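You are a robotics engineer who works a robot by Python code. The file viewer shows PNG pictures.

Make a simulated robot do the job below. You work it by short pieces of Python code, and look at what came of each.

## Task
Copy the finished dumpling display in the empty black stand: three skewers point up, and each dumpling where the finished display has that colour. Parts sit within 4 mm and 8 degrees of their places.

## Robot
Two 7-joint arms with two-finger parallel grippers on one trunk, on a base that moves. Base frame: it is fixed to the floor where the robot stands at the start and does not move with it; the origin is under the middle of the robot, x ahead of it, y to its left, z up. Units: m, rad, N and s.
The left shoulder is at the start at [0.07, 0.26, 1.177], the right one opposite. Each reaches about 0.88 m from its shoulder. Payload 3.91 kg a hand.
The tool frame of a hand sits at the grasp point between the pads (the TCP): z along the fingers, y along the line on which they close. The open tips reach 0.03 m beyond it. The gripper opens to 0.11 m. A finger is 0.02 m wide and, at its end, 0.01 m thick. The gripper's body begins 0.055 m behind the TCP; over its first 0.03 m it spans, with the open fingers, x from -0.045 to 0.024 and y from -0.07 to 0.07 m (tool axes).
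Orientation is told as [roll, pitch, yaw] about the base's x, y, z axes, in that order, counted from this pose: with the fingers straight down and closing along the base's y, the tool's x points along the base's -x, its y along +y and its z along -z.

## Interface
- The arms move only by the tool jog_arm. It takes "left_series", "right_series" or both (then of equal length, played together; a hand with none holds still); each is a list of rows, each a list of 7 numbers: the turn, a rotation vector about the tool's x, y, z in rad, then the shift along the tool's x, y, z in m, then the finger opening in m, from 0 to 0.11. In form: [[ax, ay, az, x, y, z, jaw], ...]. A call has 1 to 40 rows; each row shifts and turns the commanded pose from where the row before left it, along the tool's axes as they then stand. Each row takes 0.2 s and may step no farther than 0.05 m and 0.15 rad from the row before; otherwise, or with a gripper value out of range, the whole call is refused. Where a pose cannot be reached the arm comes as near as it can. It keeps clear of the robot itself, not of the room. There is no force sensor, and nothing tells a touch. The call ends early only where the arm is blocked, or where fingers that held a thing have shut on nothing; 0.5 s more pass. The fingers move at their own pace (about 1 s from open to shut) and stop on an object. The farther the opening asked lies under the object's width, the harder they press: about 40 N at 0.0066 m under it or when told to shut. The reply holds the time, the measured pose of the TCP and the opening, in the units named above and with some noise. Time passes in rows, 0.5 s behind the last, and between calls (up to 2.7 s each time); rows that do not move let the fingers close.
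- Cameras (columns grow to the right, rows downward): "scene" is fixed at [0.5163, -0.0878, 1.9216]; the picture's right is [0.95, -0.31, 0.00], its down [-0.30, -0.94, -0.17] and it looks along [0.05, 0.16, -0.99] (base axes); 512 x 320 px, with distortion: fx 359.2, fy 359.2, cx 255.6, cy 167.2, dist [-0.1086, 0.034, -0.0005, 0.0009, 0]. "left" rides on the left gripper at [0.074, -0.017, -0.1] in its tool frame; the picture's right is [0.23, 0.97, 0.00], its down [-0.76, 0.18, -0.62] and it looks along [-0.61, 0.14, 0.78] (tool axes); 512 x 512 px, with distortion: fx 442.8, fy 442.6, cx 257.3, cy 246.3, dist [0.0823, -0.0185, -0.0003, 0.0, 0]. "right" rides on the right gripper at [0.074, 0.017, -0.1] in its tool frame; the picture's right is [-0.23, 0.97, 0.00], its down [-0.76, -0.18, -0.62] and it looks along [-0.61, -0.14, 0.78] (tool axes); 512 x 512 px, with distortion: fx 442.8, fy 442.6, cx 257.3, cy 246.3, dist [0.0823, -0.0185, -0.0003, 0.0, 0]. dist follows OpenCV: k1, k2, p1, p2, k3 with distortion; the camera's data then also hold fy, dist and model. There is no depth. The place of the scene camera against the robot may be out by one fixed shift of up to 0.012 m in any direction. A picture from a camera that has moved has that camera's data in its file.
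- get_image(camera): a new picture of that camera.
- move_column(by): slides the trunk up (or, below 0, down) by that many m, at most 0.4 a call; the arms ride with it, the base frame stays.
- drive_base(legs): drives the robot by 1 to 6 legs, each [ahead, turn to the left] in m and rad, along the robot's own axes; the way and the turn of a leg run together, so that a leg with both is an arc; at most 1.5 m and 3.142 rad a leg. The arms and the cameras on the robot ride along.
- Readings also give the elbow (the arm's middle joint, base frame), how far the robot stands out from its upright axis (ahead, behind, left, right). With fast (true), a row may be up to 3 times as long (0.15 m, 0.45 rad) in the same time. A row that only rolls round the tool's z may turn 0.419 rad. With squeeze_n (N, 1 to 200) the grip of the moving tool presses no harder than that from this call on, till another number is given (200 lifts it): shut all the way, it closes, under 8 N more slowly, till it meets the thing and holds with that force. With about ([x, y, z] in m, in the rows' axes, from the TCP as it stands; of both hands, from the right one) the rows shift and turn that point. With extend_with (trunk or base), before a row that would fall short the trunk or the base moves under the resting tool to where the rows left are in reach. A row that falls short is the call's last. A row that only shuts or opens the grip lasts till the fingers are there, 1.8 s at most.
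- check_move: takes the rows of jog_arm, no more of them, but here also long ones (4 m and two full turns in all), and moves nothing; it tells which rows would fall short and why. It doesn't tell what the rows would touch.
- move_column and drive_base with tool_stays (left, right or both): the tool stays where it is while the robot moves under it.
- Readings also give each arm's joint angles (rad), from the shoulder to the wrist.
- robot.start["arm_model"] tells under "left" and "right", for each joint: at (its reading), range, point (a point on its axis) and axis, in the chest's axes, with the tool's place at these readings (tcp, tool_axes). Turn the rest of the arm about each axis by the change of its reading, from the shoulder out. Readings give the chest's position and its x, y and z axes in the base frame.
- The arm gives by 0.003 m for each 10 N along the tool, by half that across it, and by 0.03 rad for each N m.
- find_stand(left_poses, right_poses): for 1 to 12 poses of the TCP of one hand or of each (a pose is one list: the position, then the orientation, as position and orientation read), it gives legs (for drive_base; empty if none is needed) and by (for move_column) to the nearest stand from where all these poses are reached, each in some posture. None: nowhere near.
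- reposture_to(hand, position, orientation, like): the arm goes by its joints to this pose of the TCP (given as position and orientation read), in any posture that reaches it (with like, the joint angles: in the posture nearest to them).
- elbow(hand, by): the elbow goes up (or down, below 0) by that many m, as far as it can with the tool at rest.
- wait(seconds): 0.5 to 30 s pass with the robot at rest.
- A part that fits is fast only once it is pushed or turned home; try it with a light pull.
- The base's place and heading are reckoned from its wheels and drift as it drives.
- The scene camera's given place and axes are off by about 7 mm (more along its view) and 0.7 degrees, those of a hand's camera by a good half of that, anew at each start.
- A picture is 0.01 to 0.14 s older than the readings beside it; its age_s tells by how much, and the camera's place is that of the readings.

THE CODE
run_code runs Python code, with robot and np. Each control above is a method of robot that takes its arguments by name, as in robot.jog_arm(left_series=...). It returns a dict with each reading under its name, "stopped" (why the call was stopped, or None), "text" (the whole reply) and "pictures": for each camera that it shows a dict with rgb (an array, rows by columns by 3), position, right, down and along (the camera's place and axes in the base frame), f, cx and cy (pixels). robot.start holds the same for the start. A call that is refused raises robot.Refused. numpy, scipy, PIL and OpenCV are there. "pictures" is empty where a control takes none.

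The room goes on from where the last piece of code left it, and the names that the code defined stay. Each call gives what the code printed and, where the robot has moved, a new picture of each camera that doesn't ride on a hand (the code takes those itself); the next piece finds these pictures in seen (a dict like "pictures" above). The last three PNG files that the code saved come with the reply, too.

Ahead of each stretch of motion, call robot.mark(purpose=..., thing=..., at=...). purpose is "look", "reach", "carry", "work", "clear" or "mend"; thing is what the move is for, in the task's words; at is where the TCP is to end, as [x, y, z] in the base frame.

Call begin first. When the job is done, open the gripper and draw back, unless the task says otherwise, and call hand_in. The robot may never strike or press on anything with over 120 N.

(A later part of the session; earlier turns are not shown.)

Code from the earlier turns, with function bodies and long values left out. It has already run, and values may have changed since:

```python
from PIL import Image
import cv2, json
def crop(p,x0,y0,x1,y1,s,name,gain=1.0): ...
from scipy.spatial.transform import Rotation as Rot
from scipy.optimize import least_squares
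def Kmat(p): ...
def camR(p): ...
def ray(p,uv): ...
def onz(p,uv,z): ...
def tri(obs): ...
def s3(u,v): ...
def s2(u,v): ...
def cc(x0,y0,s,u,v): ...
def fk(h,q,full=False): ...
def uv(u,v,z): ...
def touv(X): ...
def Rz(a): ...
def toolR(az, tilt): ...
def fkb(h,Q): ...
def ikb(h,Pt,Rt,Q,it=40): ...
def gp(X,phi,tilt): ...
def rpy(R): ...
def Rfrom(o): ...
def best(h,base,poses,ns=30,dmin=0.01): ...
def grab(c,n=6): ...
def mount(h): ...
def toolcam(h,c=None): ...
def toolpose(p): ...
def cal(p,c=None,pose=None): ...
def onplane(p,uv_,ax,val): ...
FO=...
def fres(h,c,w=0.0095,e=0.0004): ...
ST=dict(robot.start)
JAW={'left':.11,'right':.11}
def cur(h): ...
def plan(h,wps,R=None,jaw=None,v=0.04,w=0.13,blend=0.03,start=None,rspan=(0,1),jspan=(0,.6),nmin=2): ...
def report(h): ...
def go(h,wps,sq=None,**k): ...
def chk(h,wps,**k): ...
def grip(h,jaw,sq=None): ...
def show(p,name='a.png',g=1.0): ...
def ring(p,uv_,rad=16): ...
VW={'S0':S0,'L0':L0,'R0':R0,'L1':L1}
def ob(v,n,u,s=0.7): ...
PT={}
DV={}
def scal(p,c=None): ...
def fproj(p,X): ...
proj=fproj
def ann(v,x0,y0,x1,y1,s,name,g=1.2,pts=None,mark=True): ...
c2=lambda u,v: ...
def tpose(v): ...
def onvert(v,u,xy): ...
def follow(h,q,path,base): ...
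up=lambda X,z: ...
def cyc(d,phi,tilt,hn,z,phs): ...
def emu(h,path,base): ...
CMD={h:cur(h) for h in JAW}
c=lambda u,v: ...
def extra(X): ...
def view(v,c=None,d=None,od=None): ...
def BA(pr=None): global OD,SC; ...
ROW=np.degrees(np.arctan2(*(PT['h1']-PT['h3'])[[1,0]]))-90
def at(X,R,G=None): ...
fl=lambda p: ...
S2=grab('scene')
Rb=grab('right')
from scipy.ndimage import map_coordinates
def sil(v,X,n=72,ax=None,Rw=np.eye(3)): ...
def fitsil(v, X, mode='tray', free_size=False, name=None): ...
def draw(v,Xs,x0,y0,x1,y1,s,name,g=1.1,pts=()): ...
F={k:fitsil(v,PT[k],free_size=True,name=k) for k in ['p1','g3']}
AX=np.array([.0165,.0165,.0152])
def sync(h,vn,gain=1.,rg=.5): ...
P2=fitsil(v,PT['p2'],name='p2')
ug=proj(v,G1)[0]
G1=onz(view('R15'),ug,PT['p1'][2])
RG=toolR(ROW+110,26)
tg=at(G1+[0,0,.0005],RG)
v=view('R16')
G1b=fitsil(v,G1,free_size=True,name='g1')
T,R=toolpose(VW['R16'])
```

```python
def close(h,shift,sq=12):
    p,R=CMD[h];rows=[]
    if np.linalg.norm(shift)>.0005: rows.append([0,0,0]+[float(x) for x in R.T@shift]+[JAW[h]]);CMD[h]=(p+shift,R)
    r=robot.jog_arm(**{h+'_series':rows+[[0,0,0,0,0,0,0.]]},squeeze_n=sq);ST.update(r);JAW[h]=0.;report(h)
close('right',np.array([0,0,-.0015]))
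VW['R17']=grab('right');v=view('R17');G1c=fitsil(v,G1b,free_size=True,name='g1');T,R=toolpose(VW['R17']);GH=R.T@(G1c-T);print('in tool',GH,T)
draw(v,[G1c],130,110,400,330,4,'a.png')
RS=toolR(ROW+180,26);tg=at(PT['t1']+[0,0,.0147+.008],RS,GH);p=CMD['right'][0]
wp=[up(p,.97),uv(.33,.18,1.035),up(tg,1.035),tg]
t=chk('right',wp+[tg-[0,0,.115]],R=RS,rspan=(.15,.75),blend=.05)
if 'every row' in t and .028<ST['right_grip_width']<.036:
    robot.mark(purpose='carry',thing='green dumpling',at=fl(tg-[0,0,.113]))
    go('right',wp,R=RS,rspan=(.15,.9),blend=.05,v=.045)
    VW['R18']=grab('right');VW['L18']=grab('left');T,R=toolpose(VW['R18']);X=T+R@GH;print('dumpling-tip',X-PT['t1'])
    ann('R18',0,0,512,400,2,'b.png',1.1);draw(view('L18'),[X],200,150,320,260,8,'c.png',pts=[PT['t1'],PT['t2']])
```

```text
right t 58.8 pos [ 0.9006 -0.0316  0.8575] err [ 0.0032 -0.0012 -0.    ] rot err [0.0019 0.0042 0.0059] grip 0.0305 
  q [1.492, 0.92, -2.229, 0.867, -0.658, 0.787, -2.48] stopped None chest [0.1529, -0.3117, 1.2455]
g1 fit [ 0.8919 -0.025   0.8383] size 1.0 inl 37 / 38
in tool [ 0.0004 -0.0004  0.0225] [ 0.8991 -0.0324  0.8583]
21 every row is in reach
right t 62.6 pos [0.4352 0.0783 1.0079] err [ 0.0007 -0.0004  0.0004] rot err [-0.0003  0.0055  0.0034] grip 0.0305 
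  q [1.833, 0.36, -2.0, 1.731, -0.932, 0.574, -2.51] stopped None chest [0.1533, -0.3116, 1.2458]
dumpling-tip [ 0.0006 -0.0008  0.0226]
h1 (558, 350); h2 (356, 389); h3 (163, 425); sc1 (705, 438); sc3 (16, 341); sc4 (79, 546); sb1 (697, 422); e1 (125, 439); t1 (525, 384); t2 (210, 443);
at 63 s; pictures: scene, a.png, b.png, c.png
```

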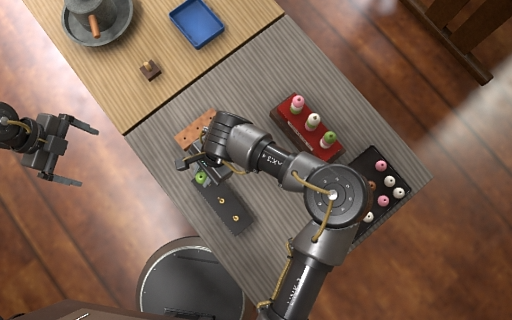

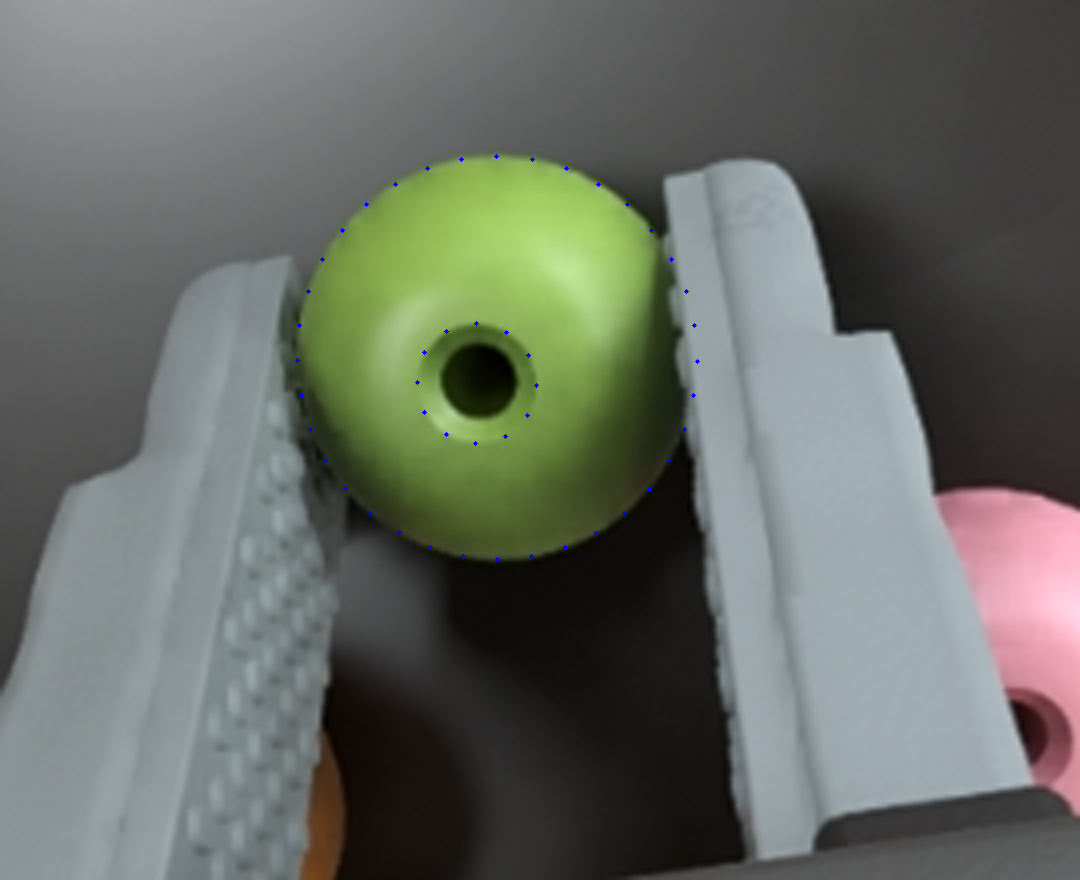

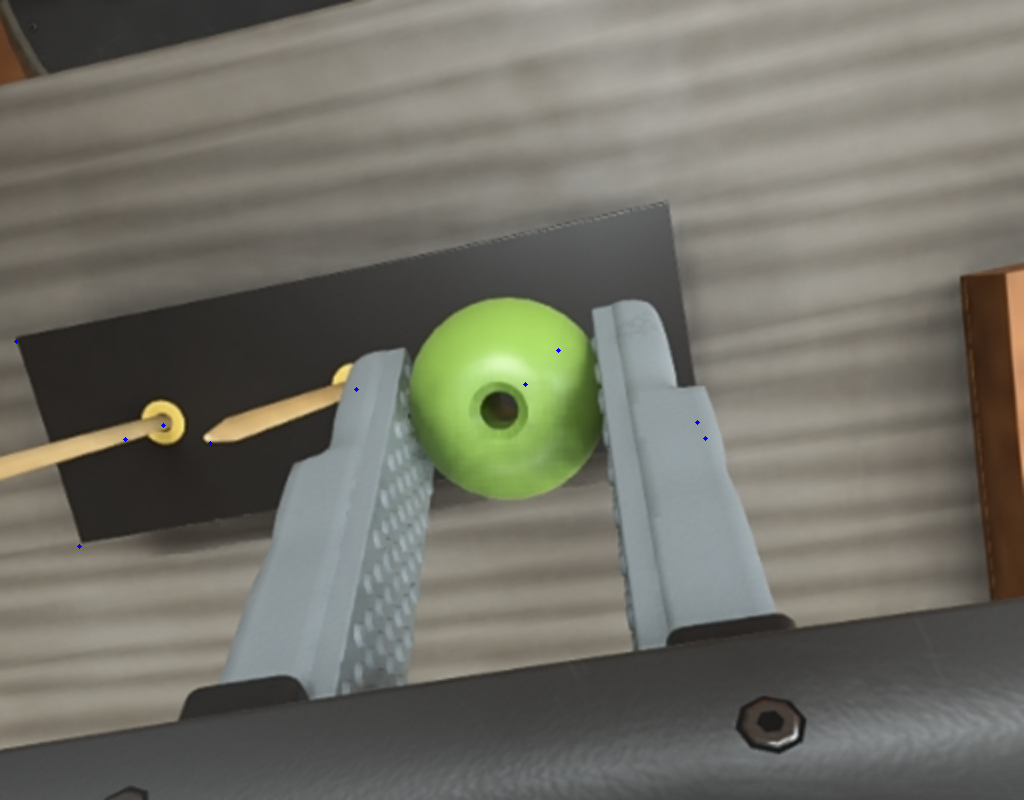

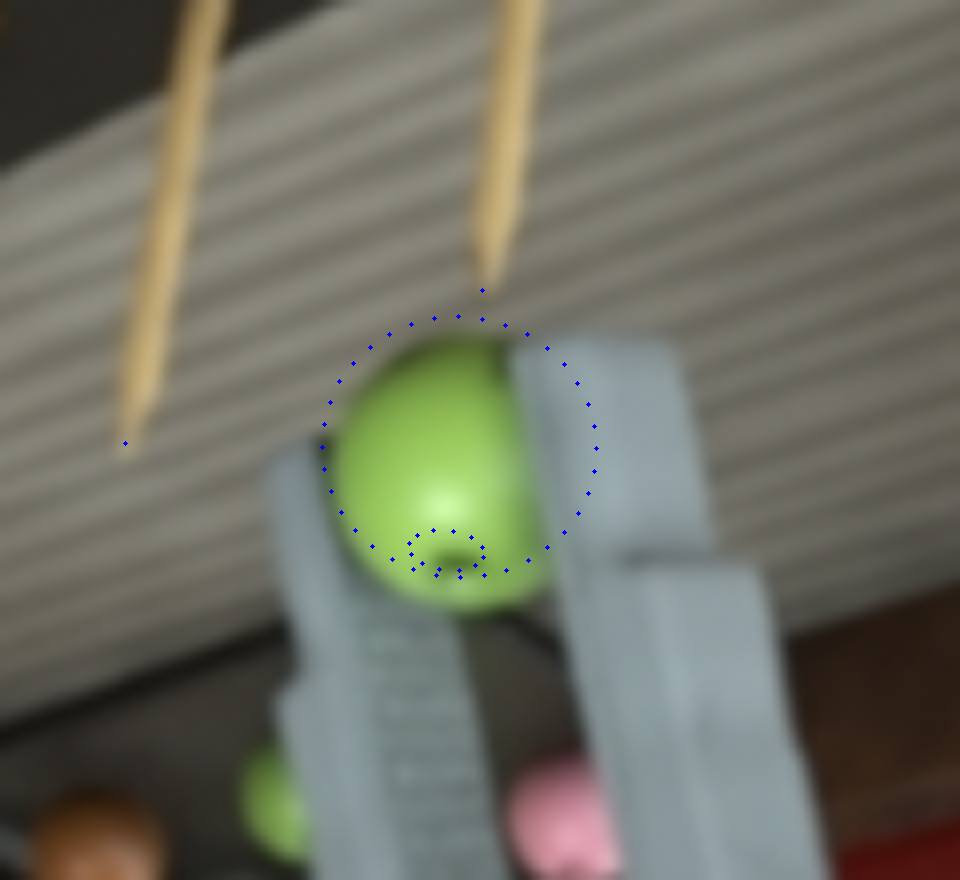

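```python
ann('R18',0,140,330,290,4,'a.png',1.1,mark=False);ann('L18',150,80,330,235,6,'b.png',1.1,mark=False)
```

```text
h1 (1116, 141); h2 (712, 219); h3 (326, 291); sc3 (33, 122); sc4 (158, 533); e1 (250, 319); t1 (1051, 209); t2 (421, 326); 
h1 (724, 158); h2 (472, 303); h3 (257, 426); sc1 (1015, 178); sc3 (14, 404); sc4 (255, 573); sb1 (1030, 31); e1 (241, 520); t1 (662, 638); t2 (394, 752); t3 (166, 851);
at 63 s; pictures: a.png, b.png
```

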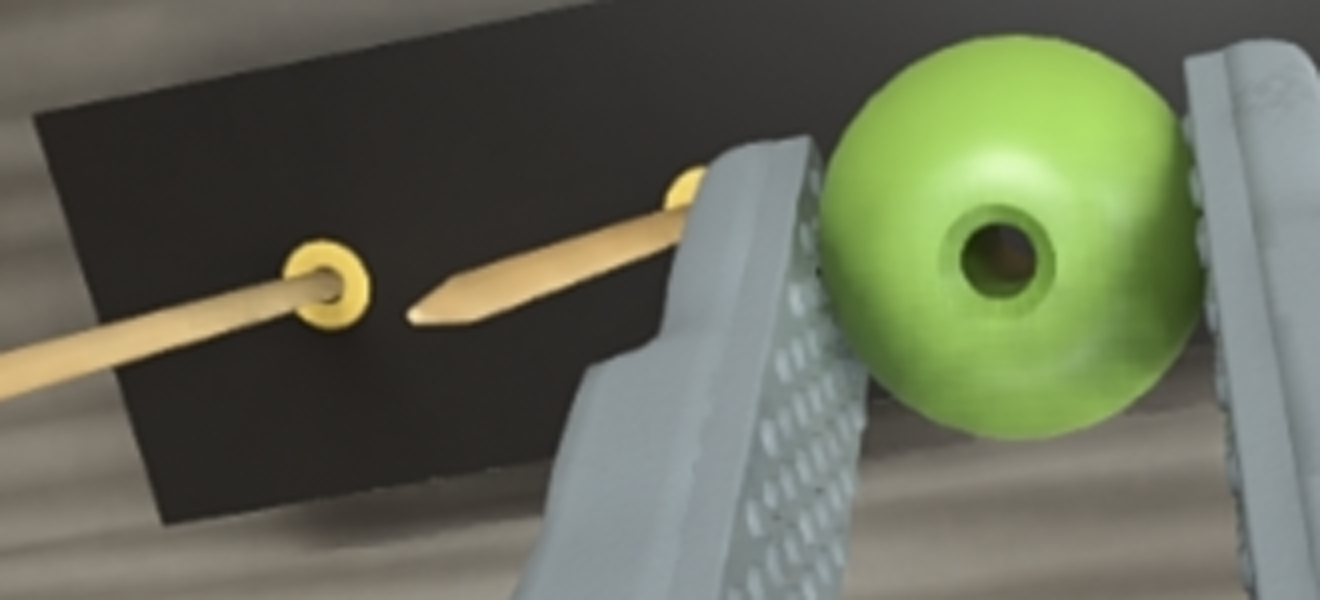

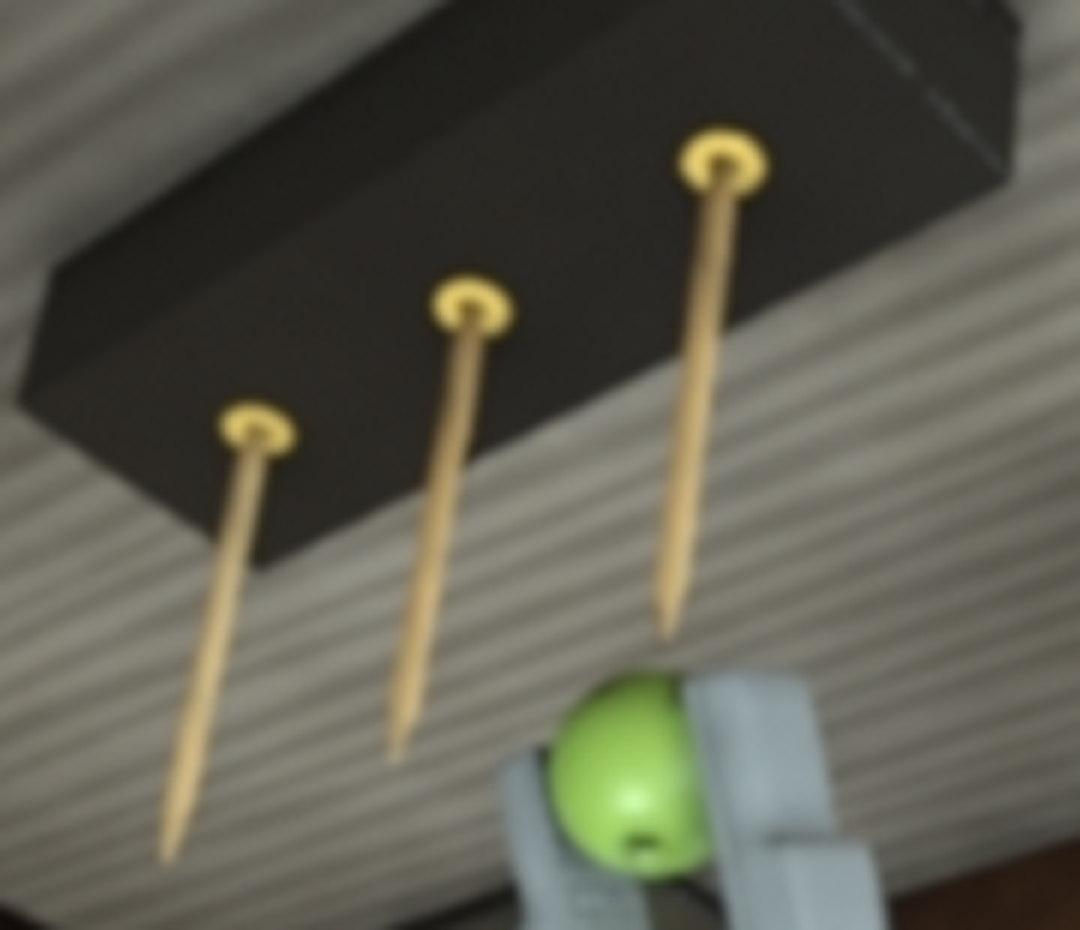

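```python
c=lambda u,v:cc(150,80,6,u,v)
for n,u in [('h1',(723,163)),('h2',(473,307)),('h3',(257,429)),('t2',(396,757)),('t3',(169,855)),('d1',(653,775))]: ob('L18',n,c(*u),.35)
c=lambda u,v:cc(0,140,4,u,v)
for n,u,s in [('h3',(326,284),.25),('t2',(415,316),.3),('sc3',(32,116),.7),('sc4',(163,526),.7),('d1',(1020,236),.3)]: ob('R18',n,c(*u),s)
BA(['d1','t1','h1','t2','h2','t3','h3'])
T,R=tpose('R18');print('in tool',R.T@(PT['d1']-T),'off',PT['d1']-PT['t1'],PT['d1']-PT['h1'],DV['R18'])
v=view('R18');fitsil(v,PT['d1'],free_size=True);print('top hole',onz(v,c(997,261),PT['d1'][2]+.0145)-PT['d1'])
```

```text
d1 [0.4255 0.0749 0.9904] [0.0004 0.0004 0.0006]
h1 [0.4249 0.0749 0.8591] [0.0004 0.0004 0.0004]
h2 [0.4492 0.0148 0.859 ] [0.0004 0.0004 0.0004]
h3 [ 0.4734 -0.0454  0.8589] [0.0005 0.0004 0.0004]
t1 [0.4249 0.0744 0.9647] [0.0004 0.0004 0.0004]
t2 [0.4489 0.0148 0.9646] [0.0004 0.0003 0.0004]
t3 [ 0.4737 -0.0453  0.9641] [0.0004 0.0004 0.0004]
cost 74.0 cal [-0.002  -0.0008  0.0014  0.0058  0.0079 -0.0084] [ 0.0035  0.0018 -0.0023  0.0025  0.0016 -0.0042] [ 0.0083 -0.0025 -0.0151 -0.0013 -0.0001  0.0075] [-0.0046 -0.0008  0.0015]
in tool [0.0021 0.0004 0.0201] off [0.0006 0.0005 0.0257] [ 0.0006 -0.0001  0.1313] [ 0.0006  0.0006  0.0002 -0.0011 -0.0008  0.    ]
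None fit [0.4259 0.0745 0.9904] size 0.98 inl 34 / 35
top hole [ 0.0002 -0.0001  0.0145]
at 63 s; pictures: none, as the robot has not moved
```

```python
p=CMD['right'][0]+[-.0006,-.0002,0];Z18=CMD['right'][0][2]
robot.mark(purpose='work',thing='green dumpling',at=fl(p-[0,0,.115]))
go('right',[p-[0,0,.005],p-[0,0,.055]],v=.01,blend=.003)
VW['R19']=grab('right');VW['L19']=grab('left')
ann('R19',0,100,420,340,3,'a.png',1.1);ann('L19',150,80,370,290,5,'b.png',1.1,mark=False)
```

```text
right t 64.5 pos [0.435  0.0788 0.952 ] err [ 0.0011  0.0003 -0.0005] rot err [-0.0003  0.0055  0.0034] grip 0.0305 
  q [1.731, 0.342, -2.042, 1.689, -0.892, 0.496, -2.559] stopped None chest [0.1527, -0.3114, 1.2457]
h1 (813, 240); h2 (440, 311); h3 (86, 377); sc1 (1087, 402); sb1 (1065, 366); t1 (722, 328); t2 (46, 450); d1 (677, 388); 
g3 (449, 846); h1 (607, 138); h2 (398, 258); h3 (219, 359); sc1 (849, 154); sc3 (17, 340); sc4 (219, 479); sb1 (860, 30); e1 (206, 437); p1t (611, 895); p1 (614, 862); g1t (707, 962); g1 (710, 931); p2t (754, 1046); p2 (756, 1015); w1 (645, 1028); w2 (567, 1044); p3t (507, 1026); p3 (511, 996); g2t (489, 944); g2 (493, 913); g3t (444, 878); w3t (387, 969); w3 (392, 938); t1 (555, 537); t2 (332, 632); t3 (143, 713); d1 (545, 648);
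at 65 s; pictures: scene, a.png, b.png
```

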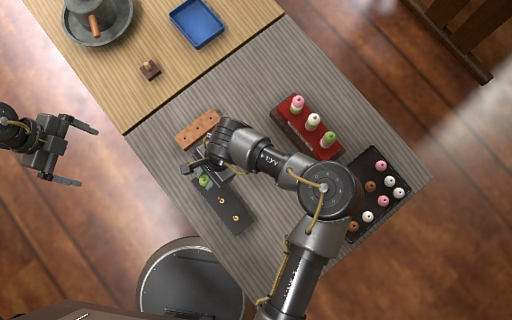

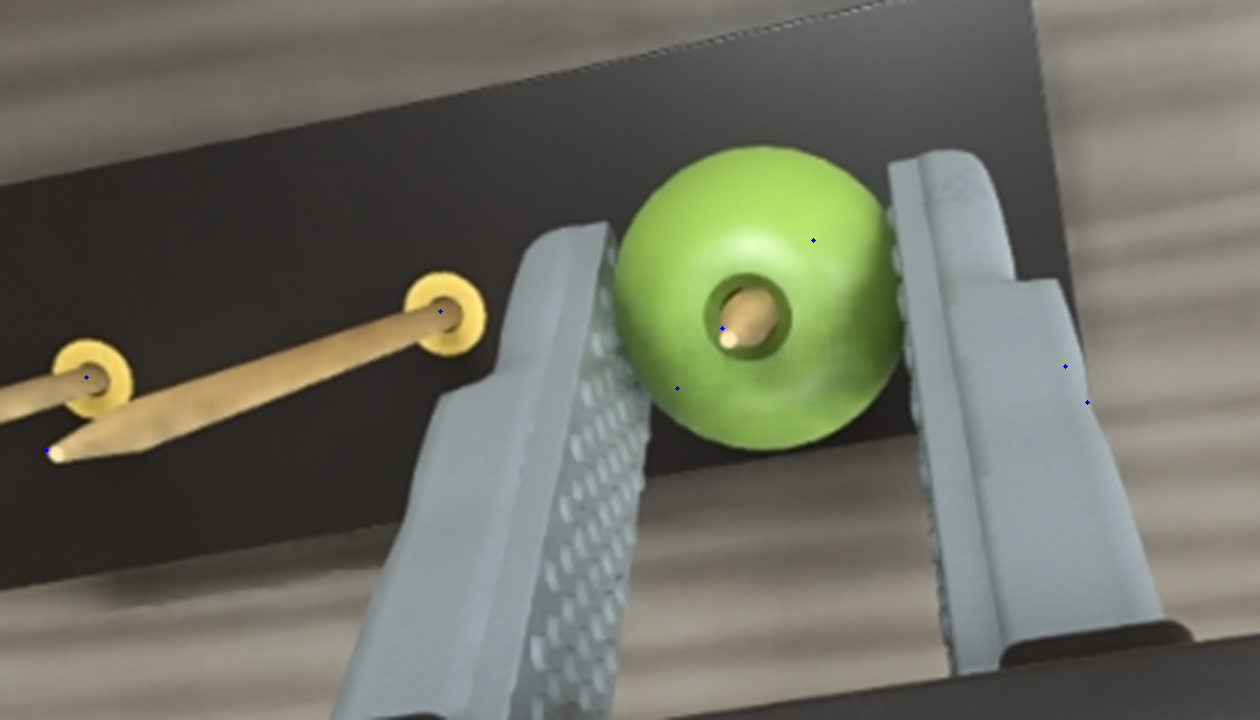

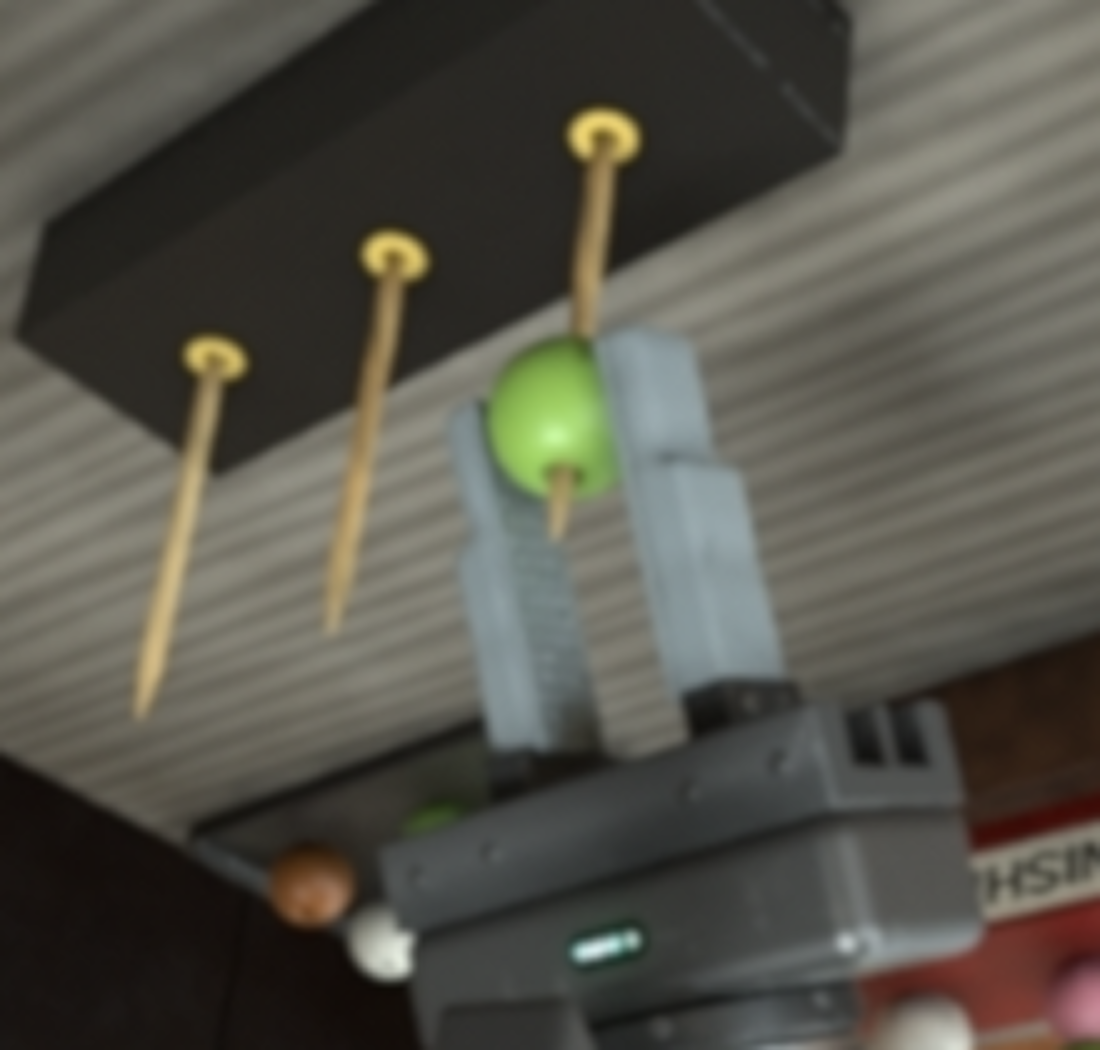

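```python
VL=view('L18')
zc=onvert(VL,cc(150,80,5,570,418),PT['h1'][:2]);print(zc)
dz=zc[2]-(.859+.0147);p=CMD['right'][0]-[0,0,dz]
robot.mark(purpose='work',thing='green dumpling',at=fl(p))
go('right',[p],v=.012)
VW['R20']=grab('right');VW['L20']=grab('left')
show(VW['R20'],'a.png');crop(VW['L20'],150,60,370,270,5,'b.png',1.2)
```

```text
[0.4249 0.0751 0.936 ]
right t 66.5 pos [0.4345 0.0784 0.8918] err [ 0.0006 -0.0001  0.0017] rot err [0.0014 0.0062 0.0025] grip 0.0304 
  q [1.62, 0.312, -2.087, 1.607, -0.843, 0.433, -2.623] stopped None chest [0.153, -0.3122, 1.2453]
at 66 s; pictures: scene, a.png, b.png
```

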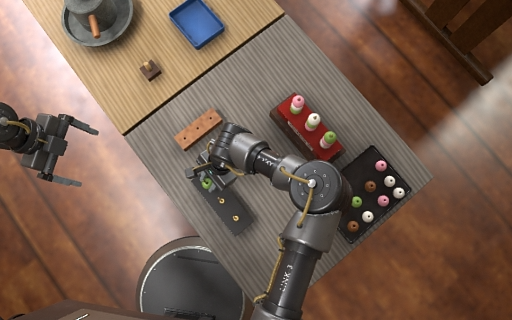

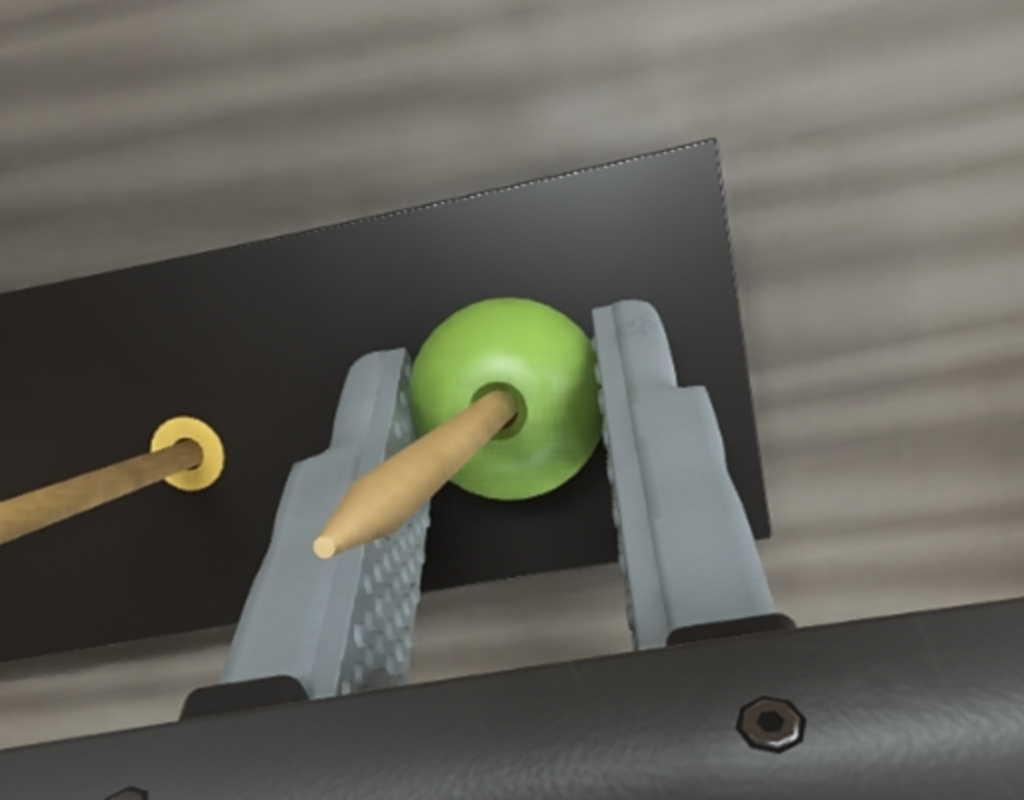

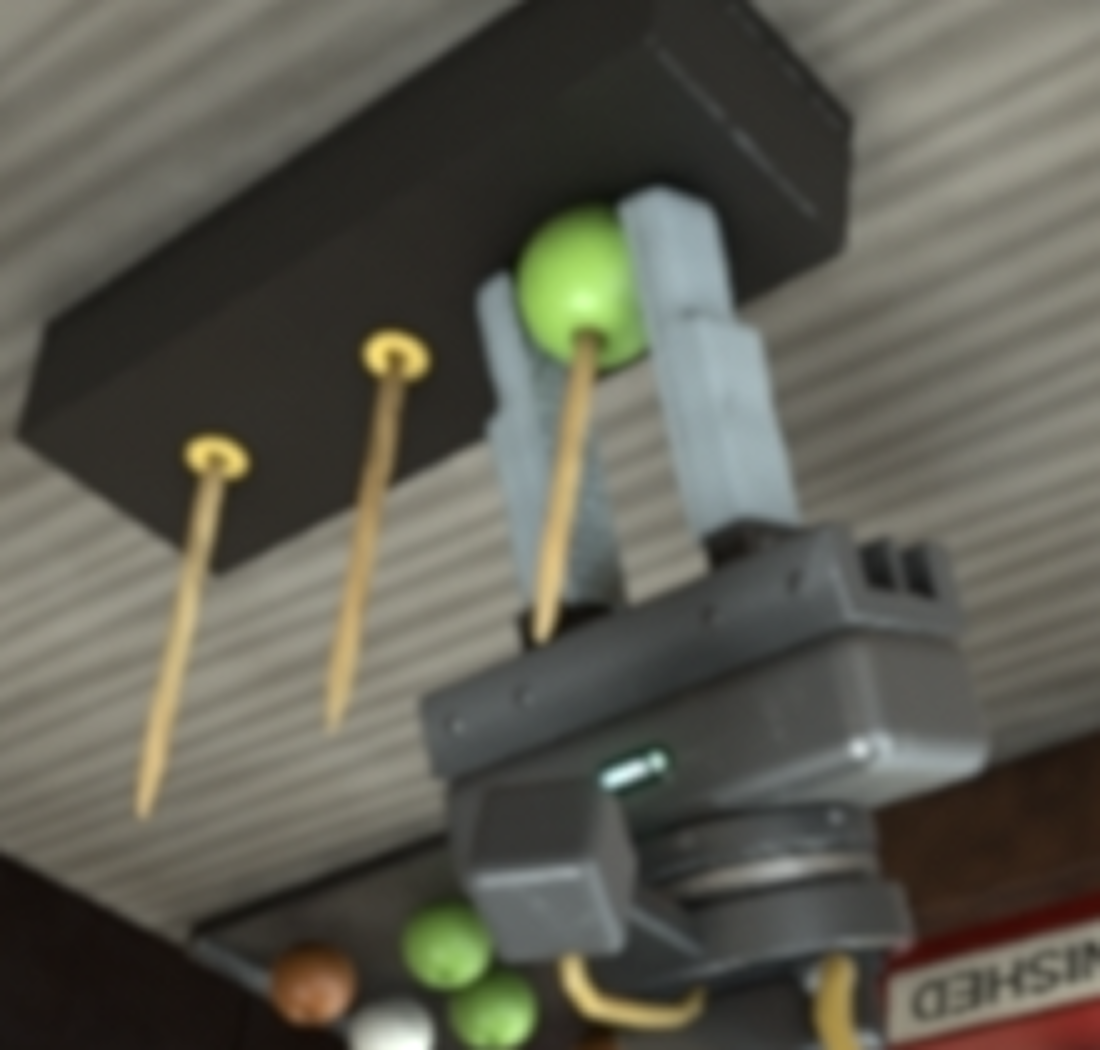

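```python
v=view('R20');print('h2 seen',onz(v,s2(187,453),.859)-PT['h2'],'dumpling',onz(v,s2(510,398),.8737)-PT['h1'],'tip',onz(v,s2(325,547),.9647)-PT['h1'])
print('z',onvert(VL,cc(150,60,5,597,288),PT['h1'][:2]))
cnt=[20]
def snap(*cams):
    cnt[0]+=1;out=[]
    for c in cams:
        n=c[0].upper()+str(cnt[0]);VW[n]=grab(c);out.append(n)
    return out
def leave_and_reach(prev,thing,X,Rg,jaw=.044,via=None,rs=(.25,.85)):
    p=CMD['right'][0];hov=at(X+[0,0,.036],Rg)
    robot.mark(purpose='clear',thing=prev,at=fl(up(p,1.035)))
    grip('right',jaw)
    wp=[up(p,1.04),uv(.31,.17,1.03) if via is None else via,up(hov,.95),hov]
    t=chk('right',wp+[at(X,Rg)],R=Rg,rspan=(rs[0],rs[1]-.05),blend=.035)
    if 'every row' not in t: return False
    robot.mark(purpose='reach',thing=thing,at=fl(at(X,Rg)))
    go('right',wp,R=Rg,rspan=rs,blend=.035,v=.042);return True
RG=toolR(ROW+112,26)
if leave_and_reach('green dumpling','pink dumpling',PT['p1'],RG):
    rn,ln,sn=snap('right','left','scene');v=view(rn);X=fitsil(v,PT['p1'],free_size=True,name='p1');print(X-PT['p1'])
    draw(v,[X],0,0,512,400,2,'a.png');draw(dict(VL,rgb=VW[ln]['rgb']),[up(PT['h1'],.8737)],150,80,330,235,6,'b.png',pts=[up(PT[h],.9646) for h in('h1','h2','h3')])
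    draw(view(sn),[],190,165,250,235,14,'c.png',pts=[up(PT[h],.9646) for h in('h1','h2','h3')])
```

```text
h2 seen [-0.001  -0.0001 -0.    ] dumpling [-0.0011 -0.001   0.0146] tip [-0.0013 -0.0034  0.1056]
z [0.4248 0.0748 0.8743]
right t 67.0 pos [0.435  0.0782 0.8914] err [ 0.0011 -0.0003  0.0013] rot err [-0.001  -0.0023  0.0021] grip 0.0443 
  q [1.62, 0.307, -2.089, 1.607, -0.846, 0.429, -2.62] stopped None chest [0.1533, -0.3119, 1.2451]
19 every row is in reach
right t 71.1 pos [ 0.8013 -0.05    0.8948] err [0.001  0.0003 0.0006] rot err [ 0.0014 -0.0011 -0.0048] grip 0.0448 
  q [1.655, 1.141, -2.15, 1.491, -0.749, 0.403, -2.339] stopped None chest [0.1517, -0.3119, 1.2484]
p1 fit [ 0.794  -0.0435  0.838 ] size 0.995 inl 72 / 72
[-0.0002  0.0005  0.    ]
at 71 s; pictures: scene, a.png, b.png, c.png
```

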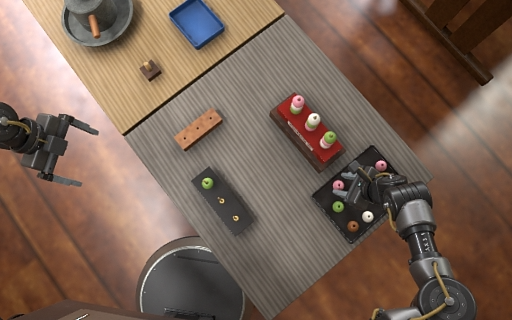

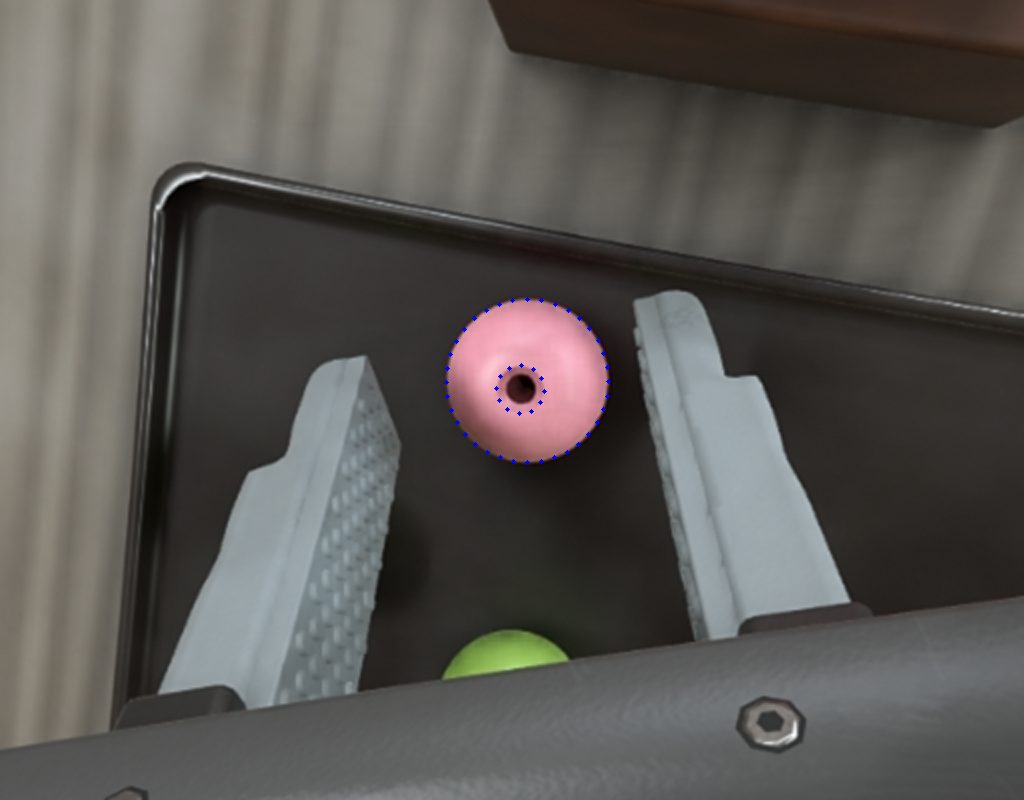

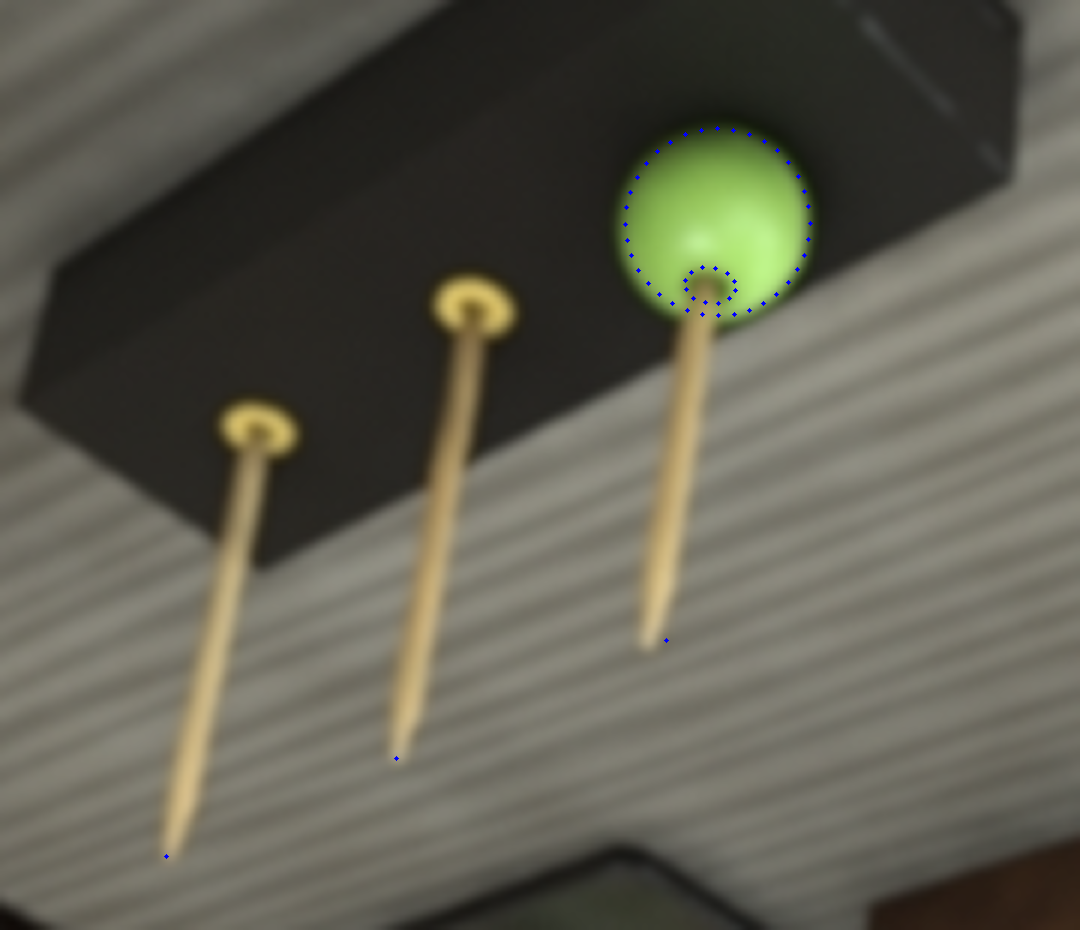

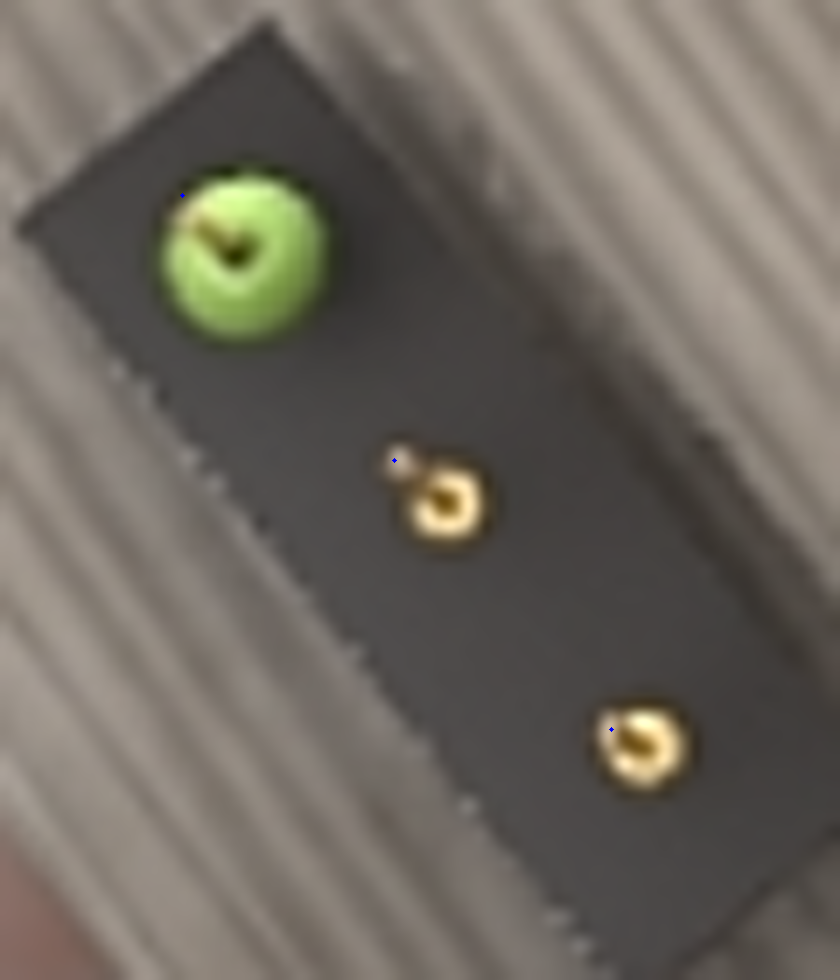

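```python
ZD=.8393
def pick(rn,X,thing,Rg,G=None):
    v=view(rn);X=fitsil(v,up(X,ZD),name='target');T,R=toolpose(VW[rn]);sync('right',rn)
    X[:2]+=(CMD['right'][0]-T)[:2]      # keep the offset seen in the picture
    tg=at(X,Rg,G);robot.mark(purpose='reach',thing=thing,at=fl(tg))
    go('right',[tg+[0,0,.028],tg],R=Rg,blend=.005,v=.015,rspan=(0,.4))
    close('right',np.zeros(3))
    n,=snap('right');v=view(n);T,R=toolpose(VW[n]);zt=(T[2]+cur('right')[0][2])/2
    Xh=fitsil(v,up(X,ZD+T[2]-zt),free_size=True,name='held');GH=R.T@(Xh-T);print('in tool',GH)
    draw(v,[Xh],130,110,400,330,3,'a.png');return GH
def carry(thing,tip,Rs,GH,zend,via=None,rs=(.15,.9)):
    tg=at(tip+[0,0,.0147+.008],Rs,GH);p=CMD['right'][0]
    wp=[up(p,.97),uv(.31,.18,1.03) if via is None else via,up(tg,1.035),tg];end=at(up(tip,zend),Rs,GH)
    t=chk('right',wp+[end],R=Rs,rspan=(rs[0],rs[1]-.12),blend=.05)
    if not('every row' in t and .028<ST['right_grip_width']<.036): return None
    robot.mark(purpose='carry',thing=thing,at=fl(end))
    go('right',wp,R=Rs,rspan=rs,blend=.05,v=.042)
    rn,ln=snap('right','left');T,R=toolpose(VW[rn]);X=T+R@GH;print('dumpling-tip',X-tip)
    ann(rn,0,0,512,400,2,'b.png',1.1,pts={k:PT[k] for k in ['h1','h2','h3','t1','t2','t3','sc1','sc3','sc4']},mark=False);draw(dict(VL,rgb=VW[ln]['rgb']),[X],140,90,330,275,6,'c.png',pts=[tip]);return rn,ln
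GH=pick(rn,X,'pink dumpling',RG)
out=carry('pink dumpling',PT['t2'],RS,GH,.8737);print(out)
```

```text
target fit [ 0.7941 -0.0434  0.8393] size 0.988 inl 72 / 72
right t 72.3 pos [ 0.8005 -0.0513  0.8594] err [ 0.0002 -0.0018 -0.0001] rot err [0.0003 0.0028 0.005 ] grip 0.0448 
  q [1.559, 1.108, -2.149, 1.436, -0.668, 0.407, -2.356] stopped None chest [0.1517, -0.312, 1.2484]
right t 73.9 pos [ 0.8006 -0.0499  0.8603] err [ 0.0003 -0.0004  0.0008] rot err [0.0003 0.0028 0.005 ] grip 0.0305 
  q [1.559, 1.108, -2.149, 1.433, -0.67, 0.41, -2.358] stopped None chest [0.1516, -0.3121, 1.2484]
held fit [ 0.7941 -0.0447  0.8394] size 0.994 inl 50 / 53
in tool [-0.0011 -0.0002  0.023 ]
18 every row is in reach
right t 77.3 pos [0.4577 0.0154 1.0089] err [ 0.0004 -0.003   0.0005] rot err [-0.0055 -0.0009  0.0049] grip 0.0305 
  q [1.855, 0.515, -2.004, 1.965, -0.932, 0.49, -2.463] stopped None chest [0.1531, -0.3117, 1.2466]
dumpling-tip [ 0.0008 -0.0026  0.023 ]
h1 (782, 308); h2 (564, 352); h3 (363, 391); t1 (890, 321); t2 (538, 389); t3 (223, 450); sc1 (936, 399); sc3 (218, 306); sc4 (274, 515); 
('R23', 'L23')
at 77 s; pictures: scene, a.png, b.png, c.png
```

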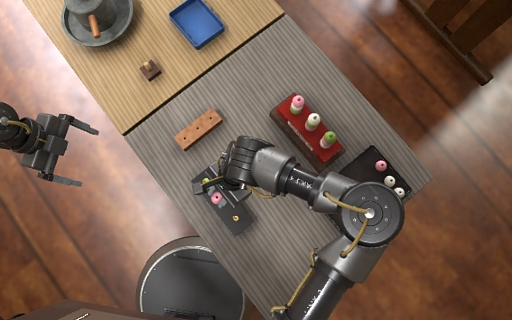

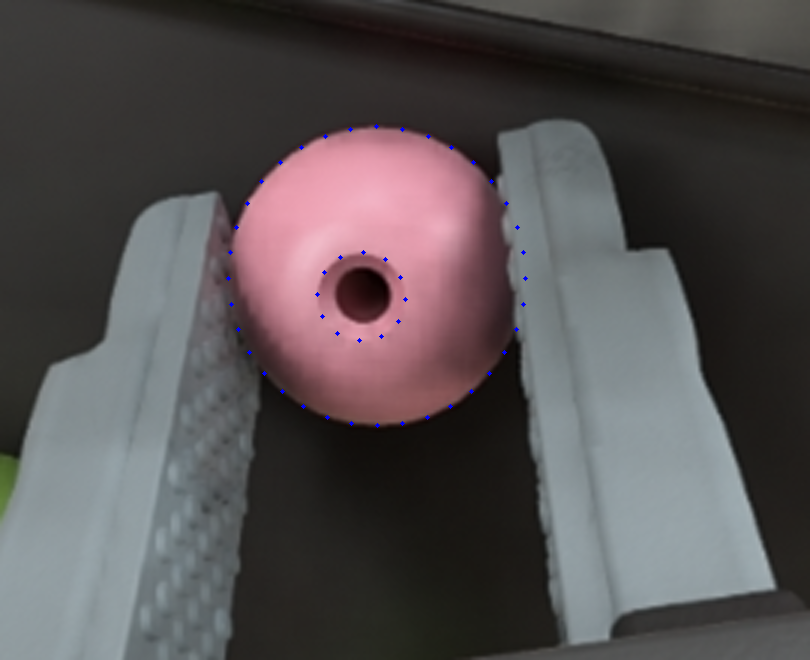

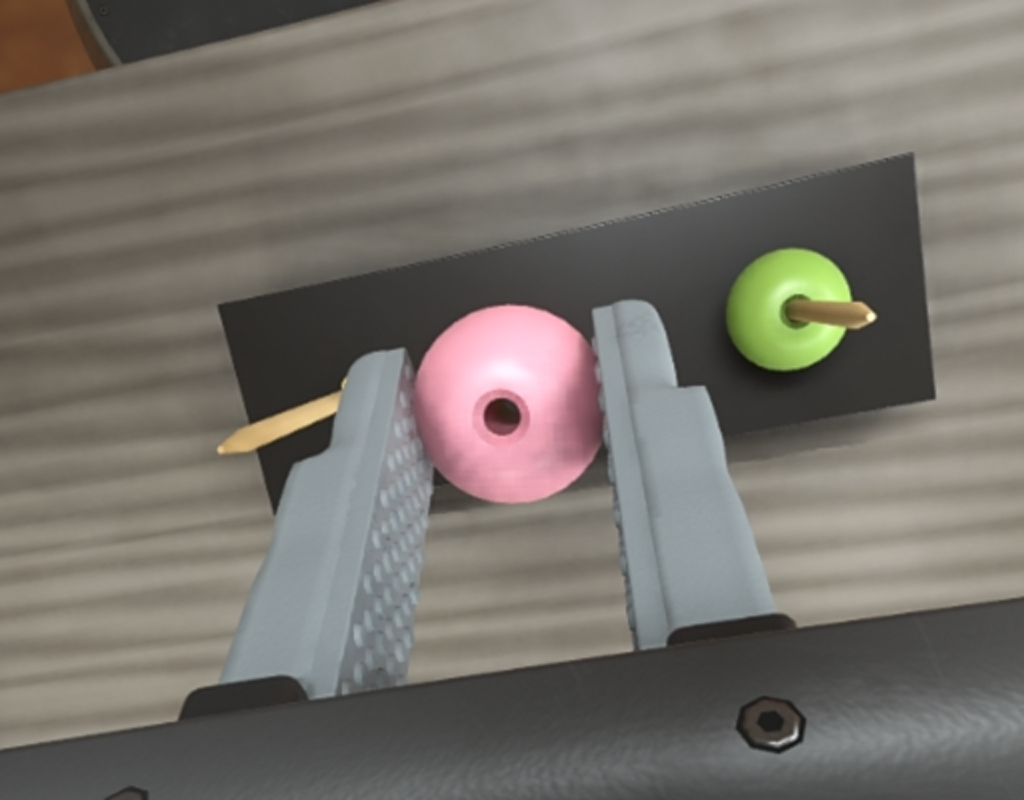

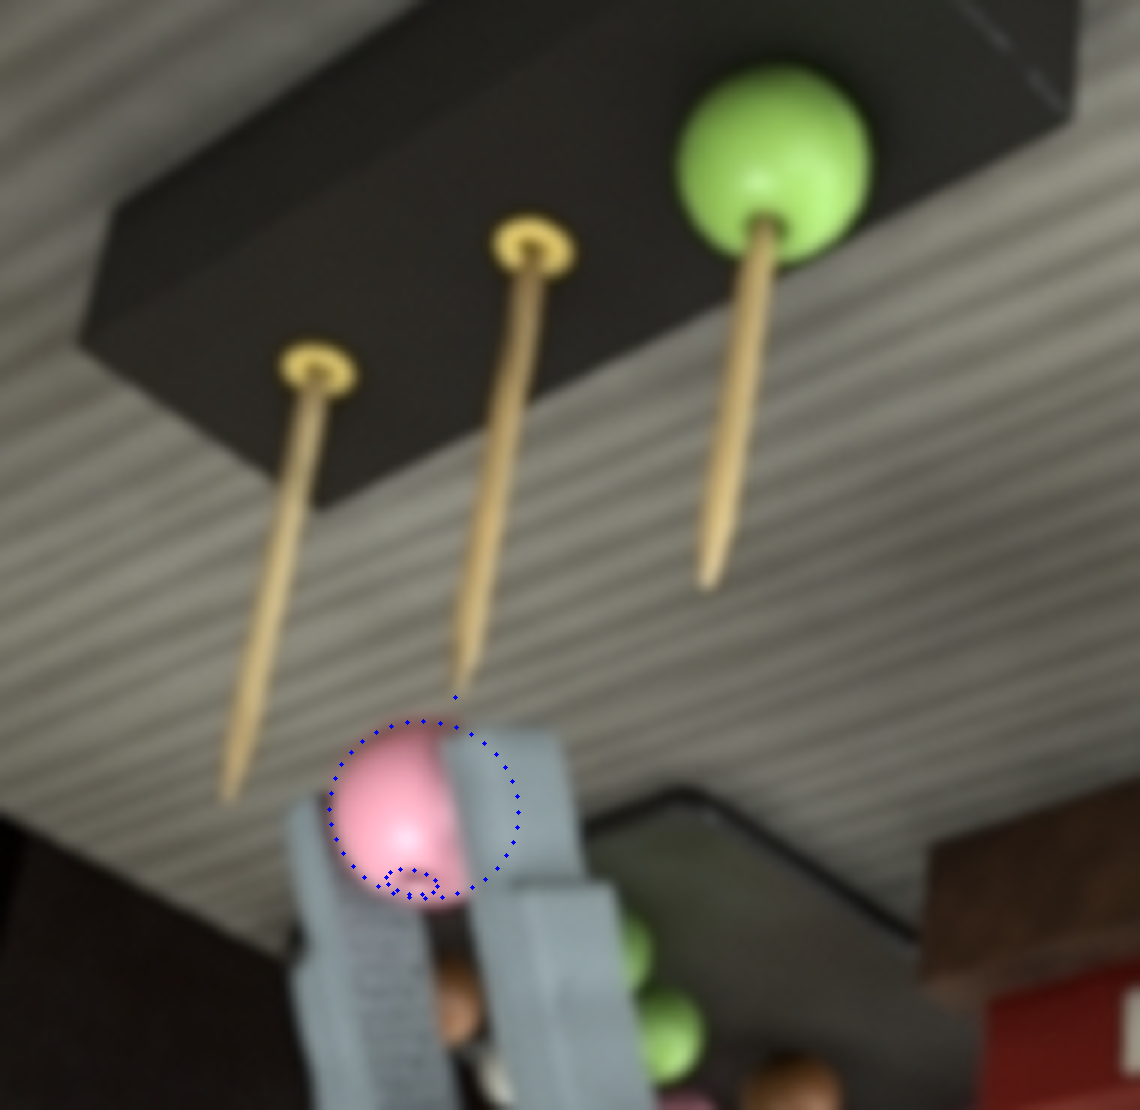

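```python
TIP={'h1':onz(view('R23'),s2(871,317),.9646),'h2':PT['t2'].copy(),'h3':PT['t3'].copy()};print(TIP['h1']-PT['h1'])
def thread(thing,X,hn,zend,endoff=(0,0)):
    # X: where the dumpling's centre is now
    d=CMD['right'][0]-X;tip=TIP[hn];h=PT[hn]+np.r_[endoff,0]
    wp=[up(tip,.9646+.0147+.003)+d,up(tip,.9646+.002)+d,up(h,.9646-.015)+d,up(h,zend)+d]
    robot.mark(purpose='work',thing=thing,at=fl(wp[-1]))
    go('right',wp,v=.010,blend=.003)
    rn,ln=snap('right','left')
    ann(rn,0,0,512,400,2,'b.png',1.1,pts={k:PT[k] for k in ['h1','h2','h3','sc1','sc3','sc4']}|{'top'+k:up(PT[k],.9646) for k in TIP})
    draw(dict(VL,rgb=VW[ln]['rgb']),[up(PT[hn],zend)],140,70,330,255,6,'c.png',pts=[up(PT[k],.9646) for k in TIP]);return rn,ln
T,R=toolpose(VW['R23']);X=T+R@GH+[.0002,0,.0004]
print(thread('pink dumpling',X,'h2',.8737))
```

```text
[-0.     -0.0038  0.1055]
right t 80.4 pos [0.4564 0.0182 0.8959] err [-0.0002 -0.0028  0.0018] rot err [-0.005   0.0004  0.0005] grip 0.0305 
  q [1.627, 0.463, -2.086, 1.829, -0.857, 0.326, -2.599] stopped None chest [0.1526, -0.3113, 1.2466]
h1 (889, 322); h2 (517, 395); h3 (188, 457); sc4 (51, 653); toph2 (360, 576); 
('R24', 'L24')
at 80 s; pictures: scene, b.png, c.png
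```

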